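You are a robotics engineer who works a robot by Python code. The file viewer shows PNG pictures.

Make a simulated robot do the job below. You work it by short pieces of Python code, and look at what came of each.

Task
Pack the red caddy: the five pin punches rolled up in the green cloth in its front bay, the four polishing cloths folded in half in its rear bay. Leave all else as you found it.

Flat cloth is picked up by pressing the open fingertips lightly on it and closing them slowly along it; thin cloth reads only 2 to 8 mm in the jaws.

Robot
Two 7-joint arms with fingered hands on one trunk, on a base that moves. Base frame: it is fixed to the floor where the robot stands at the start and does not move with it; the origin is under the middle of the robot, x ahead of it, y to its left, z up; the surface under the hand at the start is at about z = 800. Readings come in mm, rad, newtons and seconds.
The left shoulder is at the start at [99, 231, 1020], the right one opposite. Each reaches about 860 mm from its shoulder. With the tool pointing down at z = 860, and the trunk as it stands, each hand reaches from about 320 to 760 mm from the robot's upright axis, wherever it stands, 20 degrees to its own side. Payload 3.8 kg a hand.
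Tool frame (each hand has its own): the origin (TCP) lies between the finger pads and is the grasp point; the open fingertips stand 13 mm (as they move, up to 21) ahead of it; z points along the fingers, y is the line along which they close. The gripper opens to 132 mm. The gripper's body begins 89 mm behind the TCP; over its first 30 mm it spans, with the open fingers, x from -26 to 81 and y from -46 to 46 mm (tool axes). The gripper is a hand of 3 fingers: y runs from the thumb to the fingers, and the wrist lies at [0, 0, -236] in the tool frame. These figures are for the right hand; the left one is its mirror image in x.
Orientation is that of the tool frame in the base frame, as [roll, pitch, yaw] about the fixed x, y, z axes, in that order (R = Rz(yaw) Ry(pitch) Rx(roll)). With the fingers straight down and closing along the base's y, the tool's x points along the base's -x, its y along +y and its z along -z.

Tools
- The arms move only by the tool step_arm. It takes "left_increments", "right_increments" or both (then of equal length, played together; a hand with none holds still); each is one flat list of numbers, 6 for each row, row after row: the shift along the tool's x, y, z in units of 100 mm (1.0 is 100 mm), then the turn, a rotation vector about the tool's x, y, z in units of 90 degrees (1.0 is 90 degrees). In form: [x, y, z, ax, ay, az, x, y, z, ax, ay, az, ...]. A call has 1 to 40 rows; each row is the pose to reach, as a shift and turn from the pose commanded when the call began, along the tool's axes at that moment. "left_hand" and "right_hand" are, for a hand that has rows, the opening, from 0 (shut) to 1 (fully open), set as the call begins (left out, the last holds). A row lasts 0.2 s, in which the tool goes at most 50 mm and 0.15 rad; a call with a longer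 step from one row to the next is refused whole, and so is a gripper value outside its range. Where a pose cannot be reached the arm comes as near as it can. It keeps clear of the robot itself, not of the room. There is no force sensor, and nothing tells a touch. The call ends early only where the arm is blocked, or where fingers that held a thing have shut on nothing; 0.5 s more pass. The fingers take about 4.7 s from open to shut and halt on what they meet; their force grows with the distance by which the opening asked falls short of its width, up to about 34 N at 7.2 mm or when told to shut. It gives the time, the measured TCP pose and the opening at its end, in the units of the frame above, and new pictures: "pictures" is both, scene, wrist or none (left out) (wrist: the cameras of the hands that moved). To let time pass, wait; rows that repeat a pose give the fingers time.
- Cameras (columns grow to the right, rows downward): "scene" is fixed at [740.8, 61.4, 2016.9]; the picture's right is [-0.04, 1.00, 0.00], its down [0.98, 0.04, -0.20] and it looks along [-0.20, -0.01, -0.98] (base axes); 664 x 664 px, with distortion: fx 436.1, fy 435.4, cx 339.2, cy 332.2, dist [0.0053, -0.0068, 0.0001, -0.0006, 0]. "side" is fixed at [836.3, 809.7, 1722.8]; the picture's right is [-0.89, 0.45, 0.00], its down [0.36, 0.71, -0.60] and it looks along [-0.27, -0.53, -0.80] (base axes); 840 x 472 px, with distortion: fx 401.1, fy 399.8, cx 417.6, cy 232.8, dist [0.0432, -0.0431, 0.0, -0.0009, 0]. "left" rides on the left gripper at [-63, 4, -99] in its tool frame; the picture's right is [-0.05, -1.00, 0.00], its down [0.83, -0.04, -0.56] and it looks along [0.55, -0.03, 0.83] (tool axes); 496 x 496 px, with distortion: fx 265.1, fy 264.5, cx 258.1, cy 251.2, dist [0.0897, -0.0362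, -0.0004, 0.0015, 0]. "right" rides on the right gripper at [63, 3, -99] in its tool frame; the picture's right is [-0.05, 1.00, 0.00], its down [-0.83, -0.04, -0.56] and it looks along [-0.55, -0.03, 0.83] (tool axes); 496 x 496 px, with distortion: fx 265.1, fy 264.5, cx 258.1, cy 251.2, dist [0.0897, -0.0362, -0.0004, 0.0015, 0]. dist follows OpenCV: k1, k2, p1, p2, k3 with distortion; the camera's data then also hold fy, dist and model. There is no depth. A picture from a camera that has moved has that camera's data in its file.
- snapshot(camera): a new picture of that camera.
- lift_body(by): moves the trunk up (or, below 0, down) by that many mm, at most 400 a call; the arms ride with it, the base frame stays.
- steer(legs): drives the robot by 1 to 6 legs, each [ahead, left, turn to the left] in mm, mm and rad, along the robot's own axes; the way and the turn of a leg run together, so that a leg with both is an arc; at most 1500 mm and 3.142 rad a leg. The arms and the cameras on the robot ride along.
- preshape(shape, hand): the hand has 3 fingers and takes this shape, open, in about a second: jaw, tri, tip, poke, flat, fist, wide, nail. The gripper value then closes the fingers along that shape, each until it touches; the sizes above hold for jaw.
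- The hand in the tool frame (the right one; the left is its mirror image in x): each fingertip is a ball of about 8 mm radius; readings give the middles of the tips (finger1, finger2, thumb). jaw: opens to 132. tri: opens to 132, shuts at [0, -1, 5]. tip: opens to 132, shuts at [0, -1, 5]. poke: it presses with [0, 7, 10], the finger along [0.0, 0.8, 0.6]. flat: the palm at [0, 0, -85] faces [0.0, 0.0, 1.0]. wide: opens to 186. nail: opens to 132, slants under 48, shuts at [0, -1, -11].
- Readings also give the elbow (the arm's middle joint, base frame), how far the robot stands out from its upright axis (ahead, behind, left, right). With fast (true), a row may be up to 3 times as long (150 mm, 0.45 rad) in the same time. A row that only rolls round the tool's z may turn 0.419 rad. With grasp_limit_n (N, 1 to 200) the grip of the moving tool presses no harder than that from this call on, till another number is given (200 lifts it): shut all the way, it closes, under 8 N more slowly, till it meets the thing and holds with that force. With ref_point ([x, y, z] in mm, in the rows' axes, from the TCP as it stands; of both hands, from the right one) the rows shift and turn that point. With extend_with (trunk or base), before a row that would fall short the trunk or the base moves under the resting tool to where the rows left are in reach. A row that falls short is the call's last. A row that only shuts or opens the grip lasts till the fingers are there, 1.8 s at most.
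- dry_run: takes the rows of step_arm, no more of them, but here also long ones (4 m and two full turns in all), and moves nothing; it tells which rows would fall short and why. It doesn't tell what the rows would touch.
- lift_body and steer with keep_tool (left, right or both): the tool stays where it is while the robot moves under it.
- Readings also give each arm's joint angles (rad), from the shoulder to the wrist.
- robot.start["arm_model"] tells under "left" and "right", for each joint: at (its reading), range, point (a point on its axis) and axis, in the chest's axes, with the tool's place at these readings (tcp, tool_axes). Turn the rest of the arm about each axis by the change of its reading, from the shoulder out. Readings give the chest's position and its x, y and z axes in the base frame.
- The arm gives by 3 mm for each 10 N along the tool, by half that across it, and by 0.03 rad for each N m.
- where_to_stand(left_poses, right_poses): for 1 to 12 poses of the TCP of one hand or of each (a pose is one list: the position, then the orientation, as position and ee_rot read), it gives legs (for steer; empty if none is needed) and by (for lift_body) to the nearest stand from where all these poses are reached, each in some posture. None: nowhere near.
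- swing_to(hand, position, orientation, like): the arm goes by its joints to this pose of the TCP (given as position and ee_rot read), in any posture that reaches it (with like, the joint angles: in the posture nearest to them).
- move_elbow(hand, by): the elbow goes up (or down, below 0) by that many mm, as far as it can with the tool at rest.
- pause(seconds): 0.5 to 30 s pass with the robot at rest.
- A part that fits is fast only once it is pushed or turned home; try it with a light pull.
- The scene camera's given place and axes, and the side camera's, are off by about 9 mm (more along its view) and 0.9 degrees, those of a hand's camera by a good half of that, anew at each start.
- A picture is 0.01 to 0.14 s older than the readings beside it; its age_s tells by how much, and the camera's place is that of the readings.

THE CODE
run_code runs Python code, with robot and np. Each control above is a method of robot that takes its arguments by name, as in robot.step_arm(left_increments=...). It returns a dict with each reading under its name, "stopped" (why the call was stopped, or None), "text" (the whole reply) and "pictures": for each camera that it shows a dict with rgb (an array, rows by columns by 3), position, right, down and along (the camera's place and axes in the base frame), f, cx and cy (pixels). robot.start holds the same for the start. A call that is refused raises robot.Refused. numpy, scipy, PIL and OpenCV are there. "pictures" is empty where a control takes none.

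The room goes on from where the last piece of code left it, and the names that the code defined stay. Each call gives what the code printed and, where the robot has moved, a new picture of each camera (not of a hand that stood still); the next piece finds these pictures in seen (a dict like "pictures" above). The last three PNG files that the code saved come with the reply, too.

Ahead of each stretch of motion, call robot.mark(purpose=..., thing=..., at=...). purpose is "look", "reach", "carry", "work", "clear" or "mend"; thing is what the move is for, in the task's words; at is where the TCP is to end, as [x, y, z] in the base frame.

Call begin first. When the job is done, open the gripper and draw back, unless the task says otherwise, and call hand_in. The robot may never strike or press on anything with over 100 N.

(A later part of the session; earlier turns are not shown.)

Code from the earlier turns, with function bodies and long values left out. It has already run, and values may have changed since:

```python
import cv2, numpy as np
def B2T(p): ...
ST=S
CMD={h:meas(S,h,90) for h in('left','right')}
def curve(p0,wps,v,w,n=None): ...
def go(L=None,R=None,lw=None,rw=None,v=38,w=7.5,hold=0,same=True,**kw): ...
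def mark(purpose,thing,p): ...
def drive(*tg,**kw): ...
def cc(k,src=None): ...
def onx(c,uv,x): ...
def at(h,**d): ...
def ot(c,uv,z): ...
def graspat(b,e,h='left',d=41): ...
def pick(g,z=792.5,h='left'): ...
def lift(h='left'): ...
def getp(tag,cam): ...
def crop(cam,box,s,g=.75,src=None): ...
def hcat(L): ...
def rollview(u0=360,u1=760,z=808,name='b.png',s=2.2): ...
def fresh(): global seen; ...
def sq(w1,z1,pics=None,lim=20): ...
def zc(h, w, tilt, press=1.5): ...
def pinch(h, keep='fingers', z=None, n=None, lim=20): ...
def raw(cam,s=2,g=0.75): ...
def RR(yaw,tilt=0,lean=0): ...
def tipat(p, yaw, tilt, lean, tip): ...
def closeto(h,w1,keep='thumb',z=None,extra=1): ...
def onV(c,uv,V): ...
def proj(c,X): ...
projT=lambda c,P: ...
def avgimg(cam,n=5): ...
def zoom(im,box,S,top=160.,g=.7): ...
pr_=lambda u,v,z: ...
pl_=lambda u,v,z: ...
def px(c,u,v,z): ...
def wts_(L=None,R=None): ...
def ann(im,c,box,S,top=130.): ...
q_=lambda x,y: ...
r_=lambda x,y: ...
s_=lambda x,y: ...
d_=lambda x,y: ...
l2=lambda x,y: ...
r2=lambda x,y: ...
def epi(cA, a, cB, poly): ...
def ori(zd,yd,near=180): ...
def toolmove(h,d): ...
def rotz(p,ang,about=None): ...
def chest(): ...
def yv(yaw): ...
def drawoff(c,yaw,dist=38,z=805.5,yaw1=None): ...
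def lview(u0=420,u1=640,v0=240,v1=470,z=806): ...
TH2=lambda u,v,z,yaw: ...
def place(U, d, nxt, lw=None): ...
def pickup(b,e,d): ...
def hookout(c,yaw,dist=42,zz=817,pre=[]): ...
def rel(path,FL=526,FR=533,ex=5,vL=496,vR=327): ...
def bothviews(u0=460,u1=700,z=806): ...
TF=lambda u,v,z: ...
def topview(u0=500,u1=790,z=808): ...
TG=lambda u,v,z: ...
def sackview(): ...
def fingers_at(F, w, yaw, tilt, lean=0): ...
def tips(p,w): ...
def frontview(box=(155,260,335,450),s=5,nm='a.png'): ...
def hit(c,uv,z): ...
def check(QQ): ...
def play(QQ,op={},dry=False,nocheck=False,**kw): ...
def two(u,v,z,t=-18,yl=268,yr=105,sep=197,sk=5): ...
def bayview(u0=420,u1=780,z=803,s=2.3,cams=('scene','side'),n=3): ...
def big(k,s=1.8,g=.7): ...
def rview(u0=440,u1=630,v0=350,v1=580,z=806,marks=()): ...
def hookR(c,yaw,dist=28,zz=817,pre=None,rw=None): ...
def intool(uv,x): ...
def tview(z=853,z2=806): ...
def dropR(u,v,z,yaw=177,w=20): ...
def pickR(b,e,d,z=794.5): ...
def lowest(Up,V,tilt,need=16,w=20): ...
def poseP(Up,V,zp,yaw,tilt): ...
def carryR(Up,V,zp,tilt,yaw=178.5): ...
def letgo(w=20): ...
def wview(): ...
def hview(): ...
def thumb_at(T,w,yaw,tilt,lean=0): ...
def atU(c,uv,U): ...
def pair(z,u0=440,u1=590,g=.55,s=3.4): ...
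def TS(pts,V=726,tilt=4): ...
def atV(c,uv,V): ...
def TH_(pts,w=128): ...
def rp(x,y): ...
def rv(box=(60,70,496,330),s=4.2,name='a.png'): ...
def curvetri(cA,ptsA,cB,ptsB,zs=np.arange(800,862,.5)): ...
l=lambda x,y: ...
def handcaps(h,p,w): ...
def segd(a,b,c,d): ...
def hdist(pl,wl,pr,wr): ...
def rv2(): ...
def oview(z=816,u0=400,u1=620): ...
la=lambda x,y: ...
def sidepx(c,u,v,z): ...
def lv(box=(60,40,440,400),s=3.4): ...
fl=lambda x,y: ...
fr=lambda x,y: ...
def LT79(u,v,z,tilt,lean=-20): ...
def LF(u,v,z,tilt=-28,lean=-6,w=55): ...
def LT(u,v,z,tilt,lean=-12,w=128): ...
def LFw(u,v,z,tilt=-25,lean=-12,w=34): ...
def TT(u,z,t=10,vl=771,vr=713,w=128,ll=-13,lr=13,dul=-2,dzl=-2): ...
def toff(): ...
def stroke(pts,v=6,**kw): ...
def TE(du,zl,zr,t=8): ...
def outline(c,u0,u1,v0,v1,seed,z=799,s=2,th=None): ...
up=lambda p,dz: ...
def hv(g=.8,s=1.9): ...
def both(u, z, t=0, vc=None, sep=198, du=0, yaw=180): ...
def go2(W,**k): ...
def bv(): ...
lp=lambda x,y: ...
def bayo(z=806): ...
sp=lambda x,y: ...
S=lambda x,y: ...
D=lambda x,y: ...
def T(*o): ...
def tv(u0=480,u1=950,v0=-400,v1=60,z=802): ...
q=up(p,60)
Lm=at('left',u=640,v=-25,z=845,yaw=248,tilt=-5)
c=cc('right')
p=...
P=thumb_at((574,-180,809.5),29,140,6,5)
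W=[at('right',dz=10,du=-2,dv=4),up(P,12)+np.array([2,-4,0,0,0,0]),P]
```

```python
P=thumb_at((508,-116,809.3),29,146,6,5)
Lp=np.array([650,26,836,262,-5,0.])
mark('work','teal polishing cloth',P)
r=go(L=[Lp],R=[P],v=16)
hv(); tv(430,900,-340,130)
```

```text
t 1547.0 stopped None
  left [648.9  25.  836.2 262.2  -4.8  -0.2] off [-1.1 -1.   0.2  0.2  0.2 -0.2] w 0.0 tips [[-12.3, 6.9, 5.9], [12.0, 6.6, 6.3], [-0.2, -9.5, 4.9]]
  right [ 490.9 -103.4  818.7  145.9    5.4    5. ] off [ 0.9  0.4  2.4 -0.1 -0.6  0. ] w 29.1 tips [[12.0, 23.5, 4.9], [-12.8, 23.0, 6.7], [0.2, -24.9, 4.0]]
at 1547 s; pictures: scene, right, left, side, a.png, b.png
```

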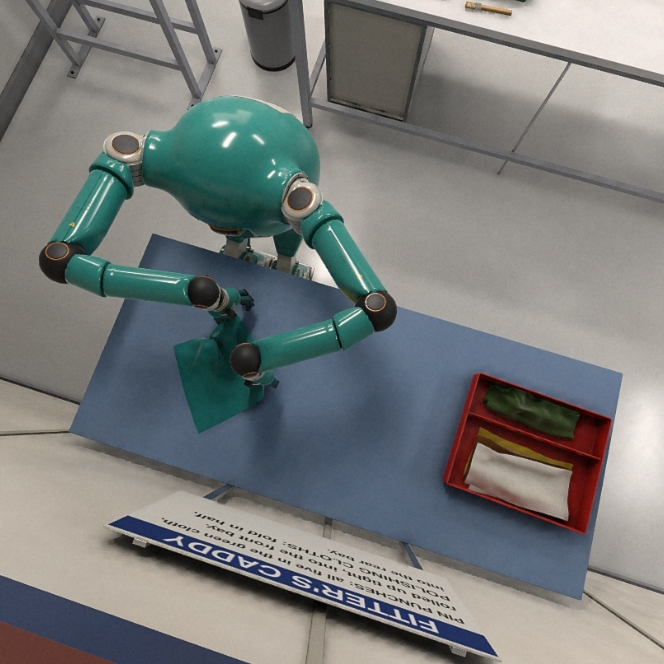

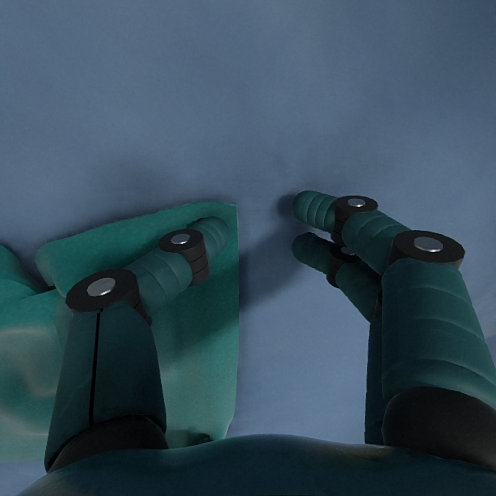

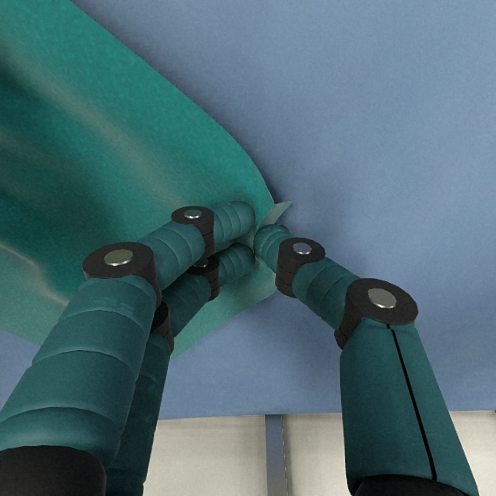

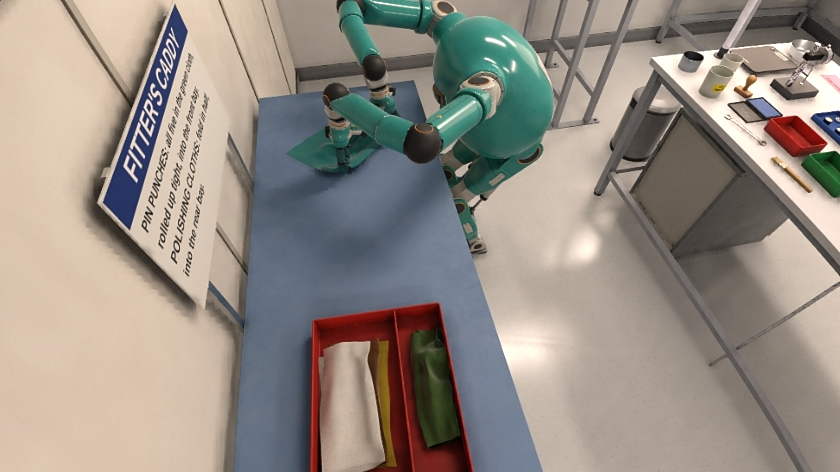

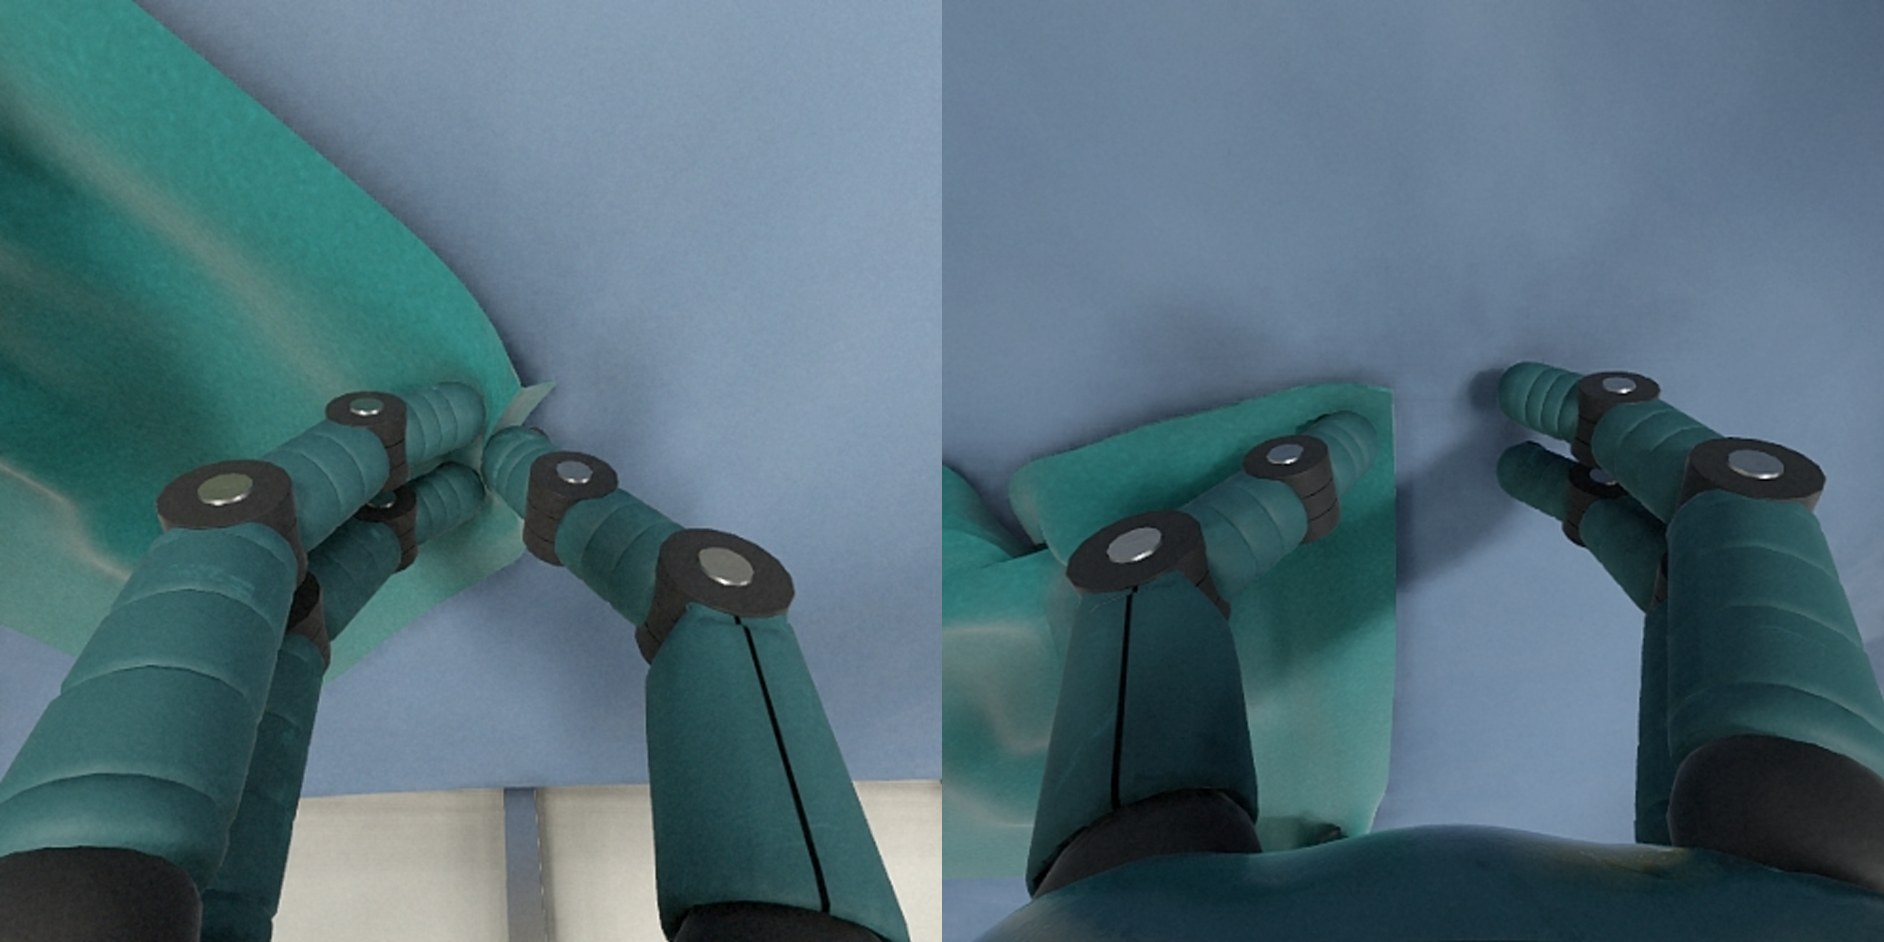

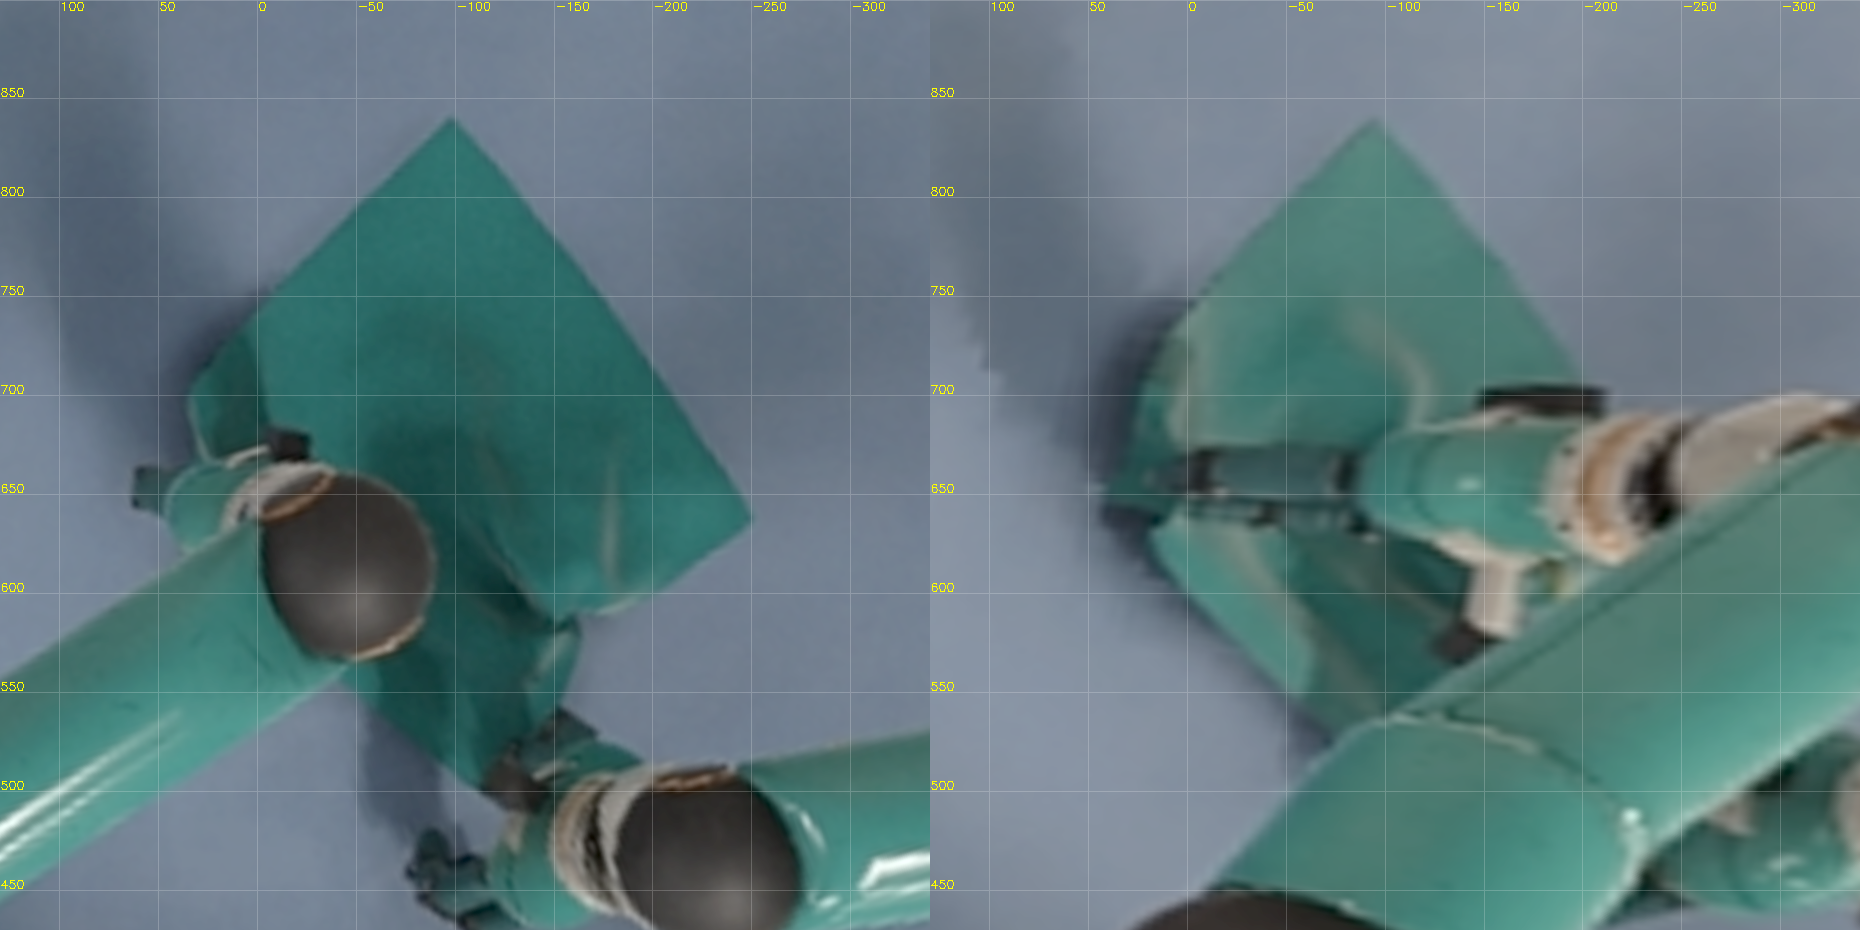

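```python
mark('work','teal polishing cloth',(644,52,816))
r=go(L=[(645,33,819,262,0,0)],v=14)
Q=curve(CMD['left'],[(646,44,816,262,2,0),(647,54,816,262,3,0)],10,5,8)
r=play({'left':Q},{'left':40})
hv()
c=cc('left')
```

```text
t 1548.4 stopped None
  left [644.5  31.9 818.9 262.    0.2   0. ] off [-0.5 -1.1 -0.1  0.   0.2  0. ] w 0.0 tips [[-12.3, 6.9, 5.9], [12.0, 6.6, 6.3], [-0.2, -9.5, 4.9]]
t 1550.3 stopped None
  left [647.1  53.6 816.1 262.2   2.9   0.1] off [ 0.1 -0.4  0.1  0.2 -0.1  0.1] w 41.5 tips [[-12.3, 28.1, 5.1], [12.3, 27.7, 4.6], [-0.6, -29.2, 4.1]]
at 1550 s; pictures: scene, left, side, a.png
```

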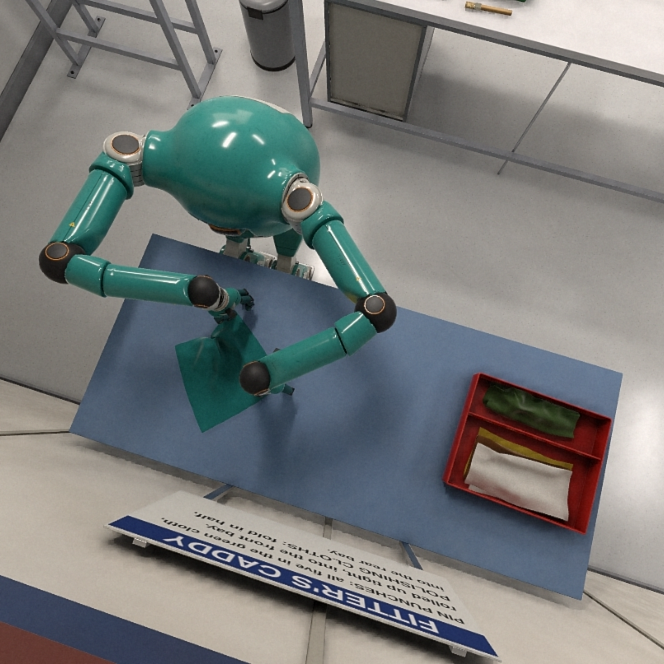

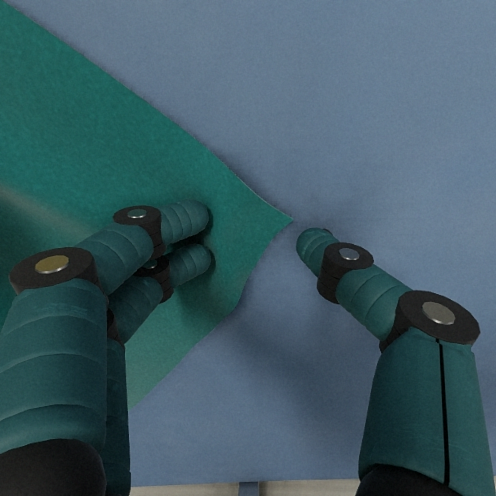

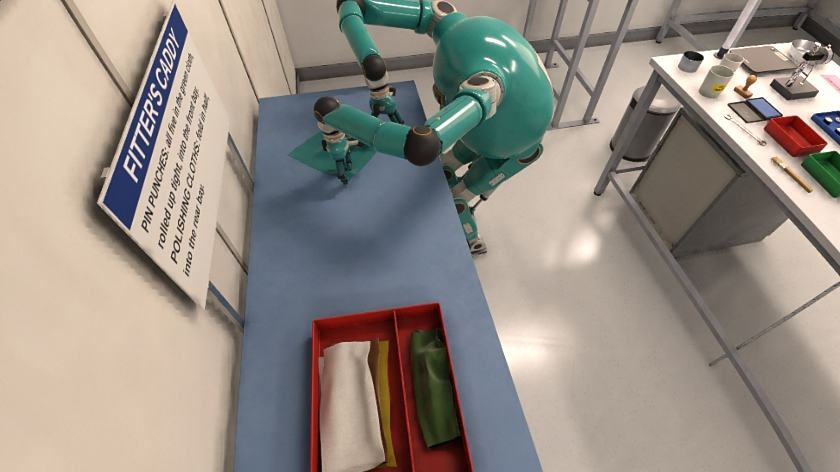

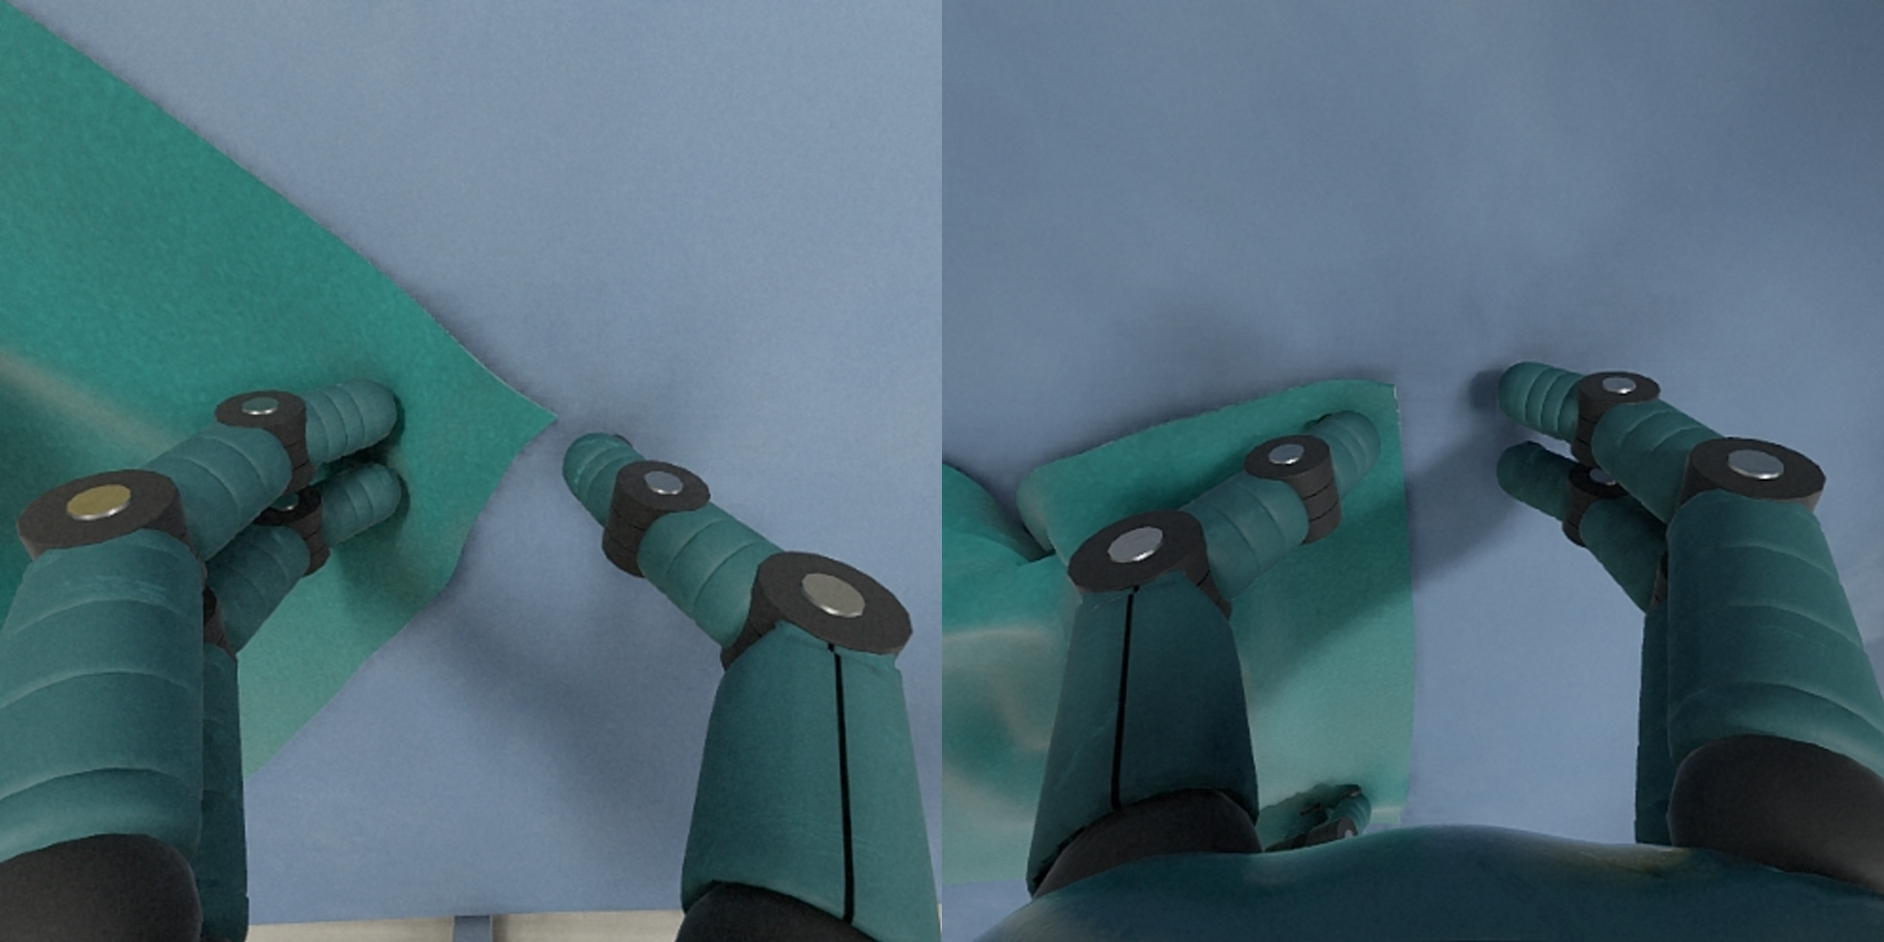

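```python
PL=thumb_at((522,-110,828),40,215,8,0)
PR=thumb_at((642,-228,828),29,200,8,0)
print(PL,PR)
mark('reach','teal polishing cloth',PR)
L=[at('left',dz=25),(590,20,868,240,5,0),PL]
R=[at('right',dz=25,dv=-5),(550,-215,868,175,7,2),PR]
r=go(L=L,R=R,v=34,dry=True)
r=go(L=L,R=R,v=34)
hv(); tv(430,900,-340,130)
```

```text
[ 499.84364924 -126.06014022  835.15318232  215.            8.            0.        ] [ 621.61937148 -235.69545322  834.90362083  200.            8.            0.        ]
13 rows: every row is in reach
left fingertips at the last pose, as now bent (base frame): [[416.0, -254.0, 834.0], [424.0, -277.0, 833.0], [474.0, -246.0, 828.0]]
right fingertips at the last pose, as now bent (base frame): [[512.0, -408.0, 832.0], [510.0, -384.0, 833.0], [558.0, -392.0, 828.0]]
t 1553.5 stopped None
  left [ 499.8 -126.7  835.   215.1    7.8   -0.2] off [-0.  -0.6 -0.2  0.1 -0.2 -0.2] w 41.5 tips [[-12.3, 28.1, 5.1], [12.3, 27.7, 4.6], [-0.6, -29.2, 4.1]]
  right [ 621.2 -236.   834.6  199.8    7.9   -0.1] off [-0.4 -0.3 -0.3 -0.2 -0.1 -0.1] w 27.6 tips [[12.0, 23.5, 4.9], [-12.8, 23.0, 6.7], [0.3, -24.5, 5.3]]
at 1554 s; pictures: scene, right, left, side, a.png, b.png
```

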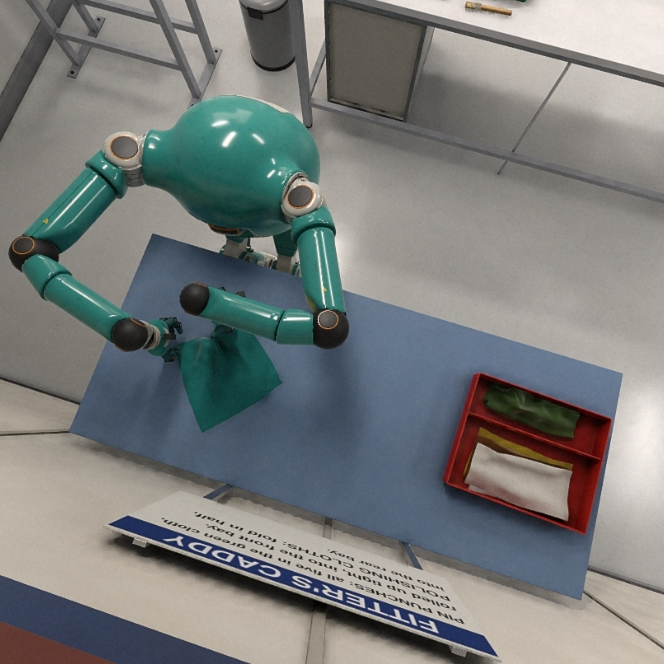

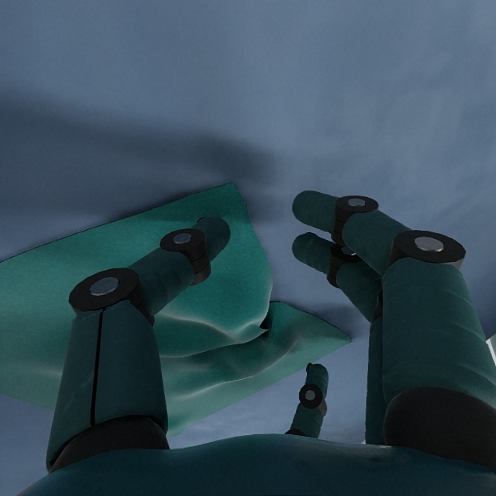

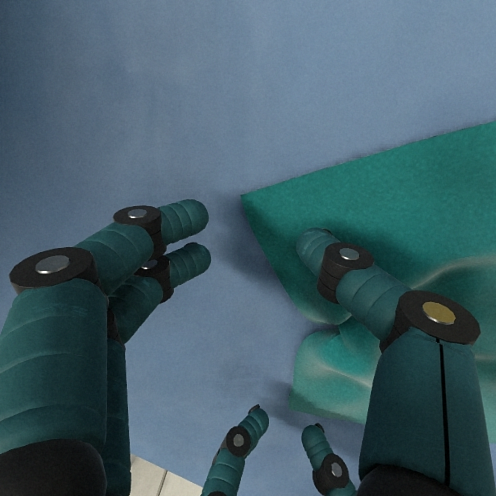

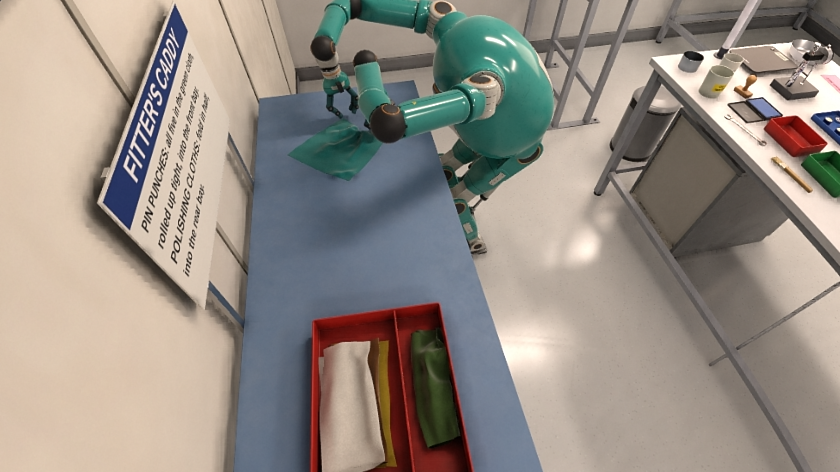

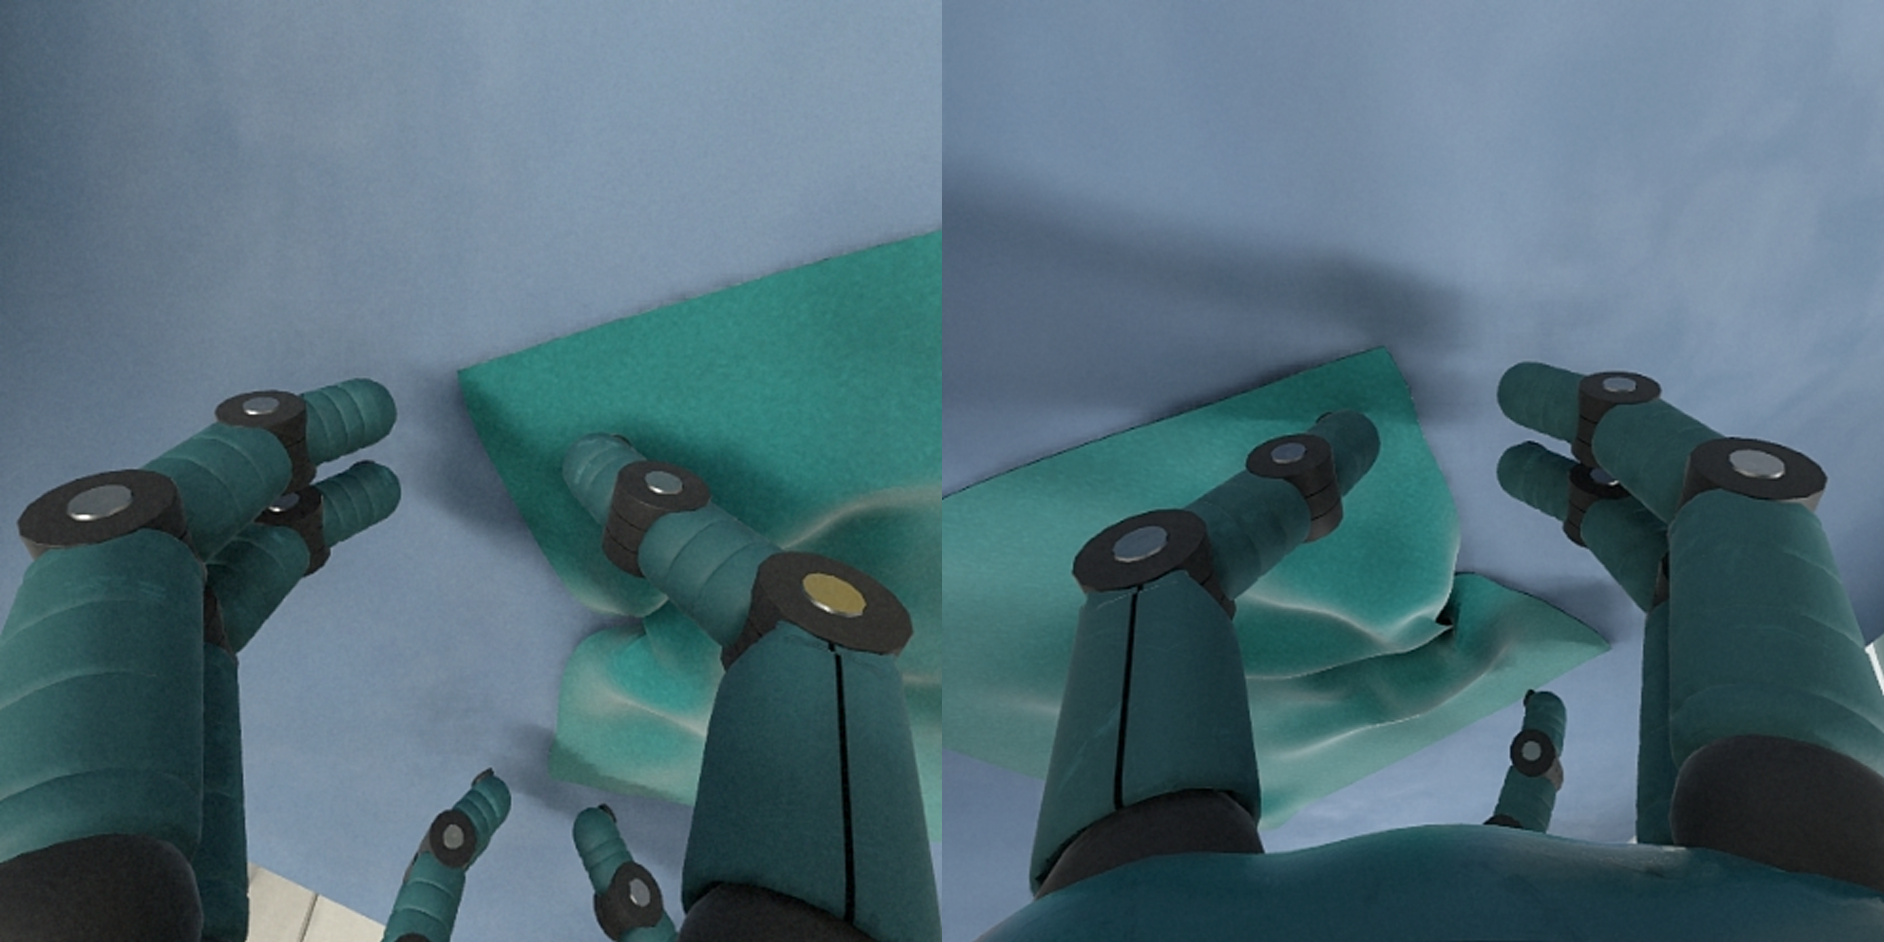

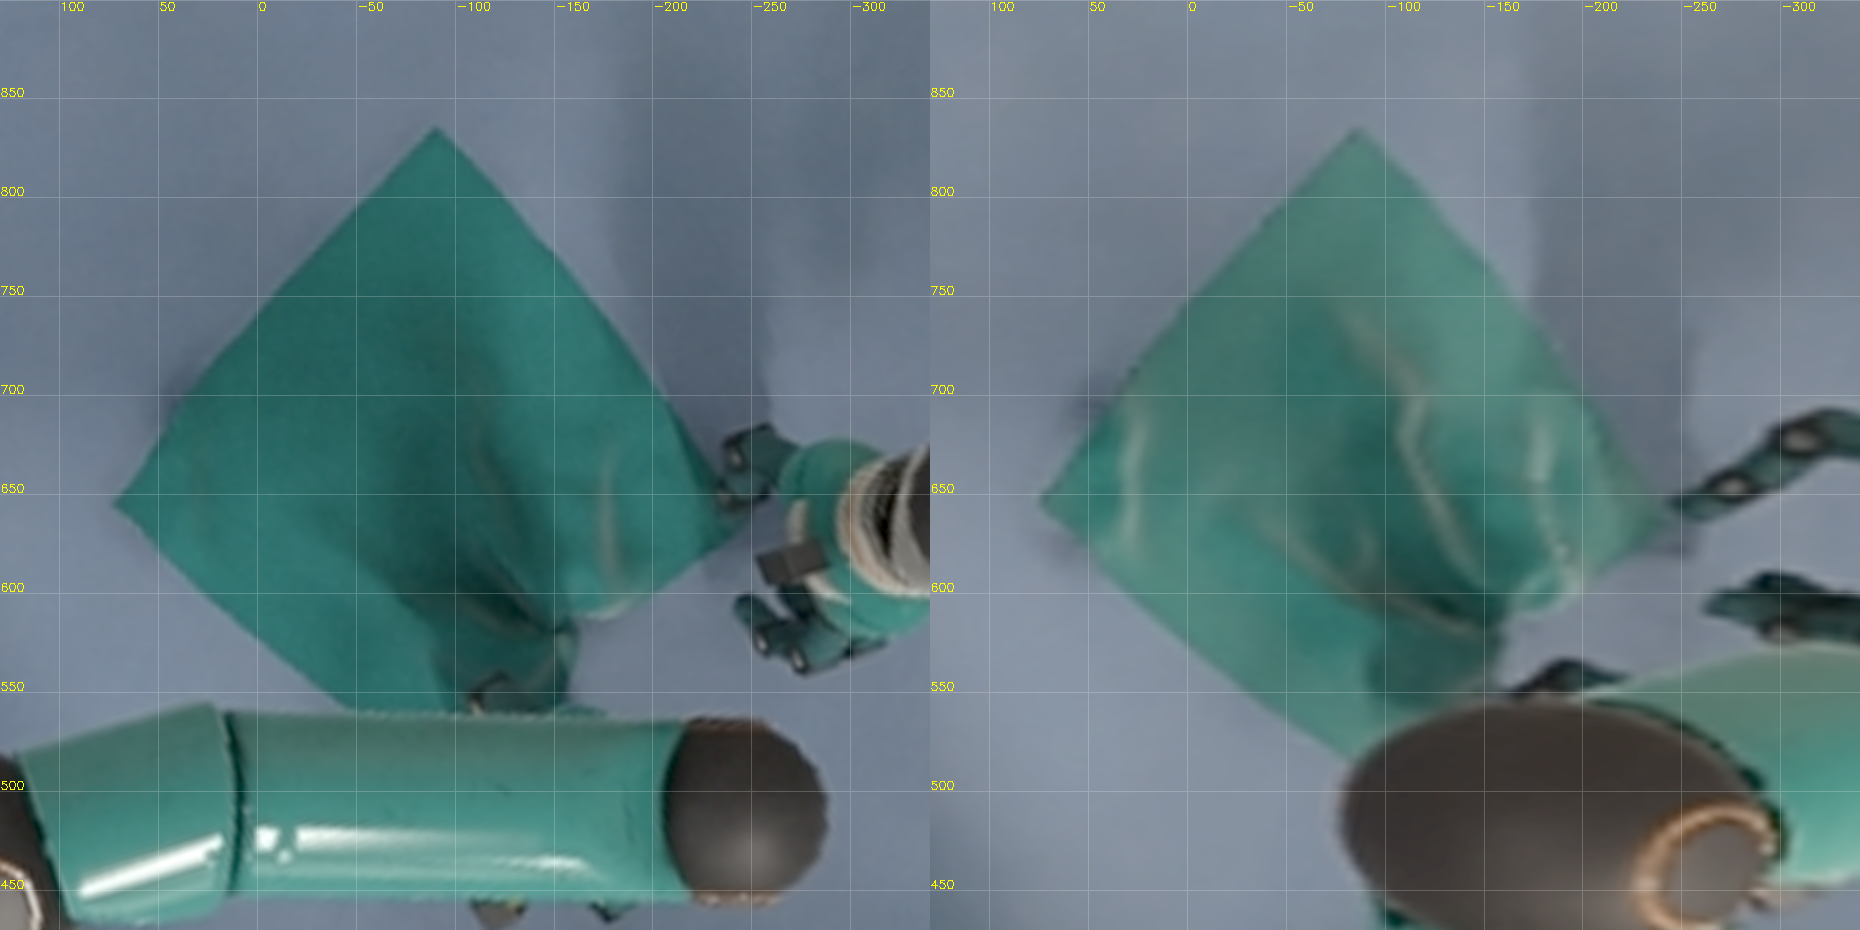

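```python
cl,cr=cc('left'),cc('right')
print('L: C',ot(cl,lp(458,371),801),ot(cl,lp(930,235),800),ot(cl,lp(570,595),803),'D',ot(cl,lp(548,778),800))
print('R: D',ot(cr,rp(1383,346),800),ot(cr,rp(950,492),800),ot(cr,rp(1455,505),803),'C',ot(cr,rp(1611,646),801))
print(tips(CMD['left'],41),tips(CMD['right'],29))
```

```text
L: C [ 483.8 -122.6  801. ] [546.4 -31.3 800. ] [ 560.4 -160.2  803. ] D [ 626.2 -246.7  800. ]
R: D [ 635.1 -245.4  800. ] [ 743.6 -171.7  800. ] [ 597.8 -197.1  803. ] C [ 497.1 -129.4  801. ]
(array([ 476.02915052, -142.40706865,  833.45095399]), array([ 522.40559006, -109.71321178,  827.94299803])) (array([ 599.98618504, -243.39090645,  832.89482905]), array([ 642., -228.,  828.]))
at 1554 s; pictures: none, as the robot has not moved
```

```python
a1=thumb_at((510,-116,807.3),41,215,8,0); b1=thumb_at((639,-222,809.6),29,200,8,0)
mark('reach','teal polishing cloth',b1)
r=go(L=[a1],R=[b1],v=14)
a2=thumb_at((493,-112,807.3),41,218,8,0); b2=thumb_at((670,-259,809.6),29,210,8,0)
mark('work','teal polishing cloth',b2)
r=go(L=[a2],R=[b2],v=12)
hv(); tv(430,900,-340,130)
```

```text
t 1554.8 stopped None
  left [ 488.5 -132.4  816.8  215.2    7.4   -0.1] off [ 1.1 -0.1  2.3  0.2 -0.6 -0.1] w 41.9 tips [[-12.3, 28.1, 5.1], [12.3, 27.7, 4.6], [-0.3, -29.3, 2.8]]
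  right [ 619.1 -229.5  817.7  199.8    7.6   -0.1] off [ 0.4  0.2  1.2 -0.2 -0.4 -0.1] w 29.8 tips [[12.0, 23.5, 4.9], [-12.8, 23.0, 6.7], [0.4, -22.8, 4.3]]
t 1556.5 stopped None
  left [ 472.5 -130.4  817.1  217.9    7.3    0.1] off [ 1.2 -0.8  2.7 -0.1 -0.7  0.1] w 40.9 tips [[-12.3, 28.1, 5.1], [12.3, 27.7, 4.6], [-0.2, -28.7, 4.5]]
  right [ 650.7 -269.6  817.8  210.1    8.     0.2] off [-0.5  0.7  1.5  0.1 -0.   0.2] w 29.4 tips [[12.0, 23.5, 4.9], [-12.8, 23.0, 6.7], [-0.1, -24.0, 3.2]]
at 1557 s; pictures: scene, right, left, side, a.png, b.png
```

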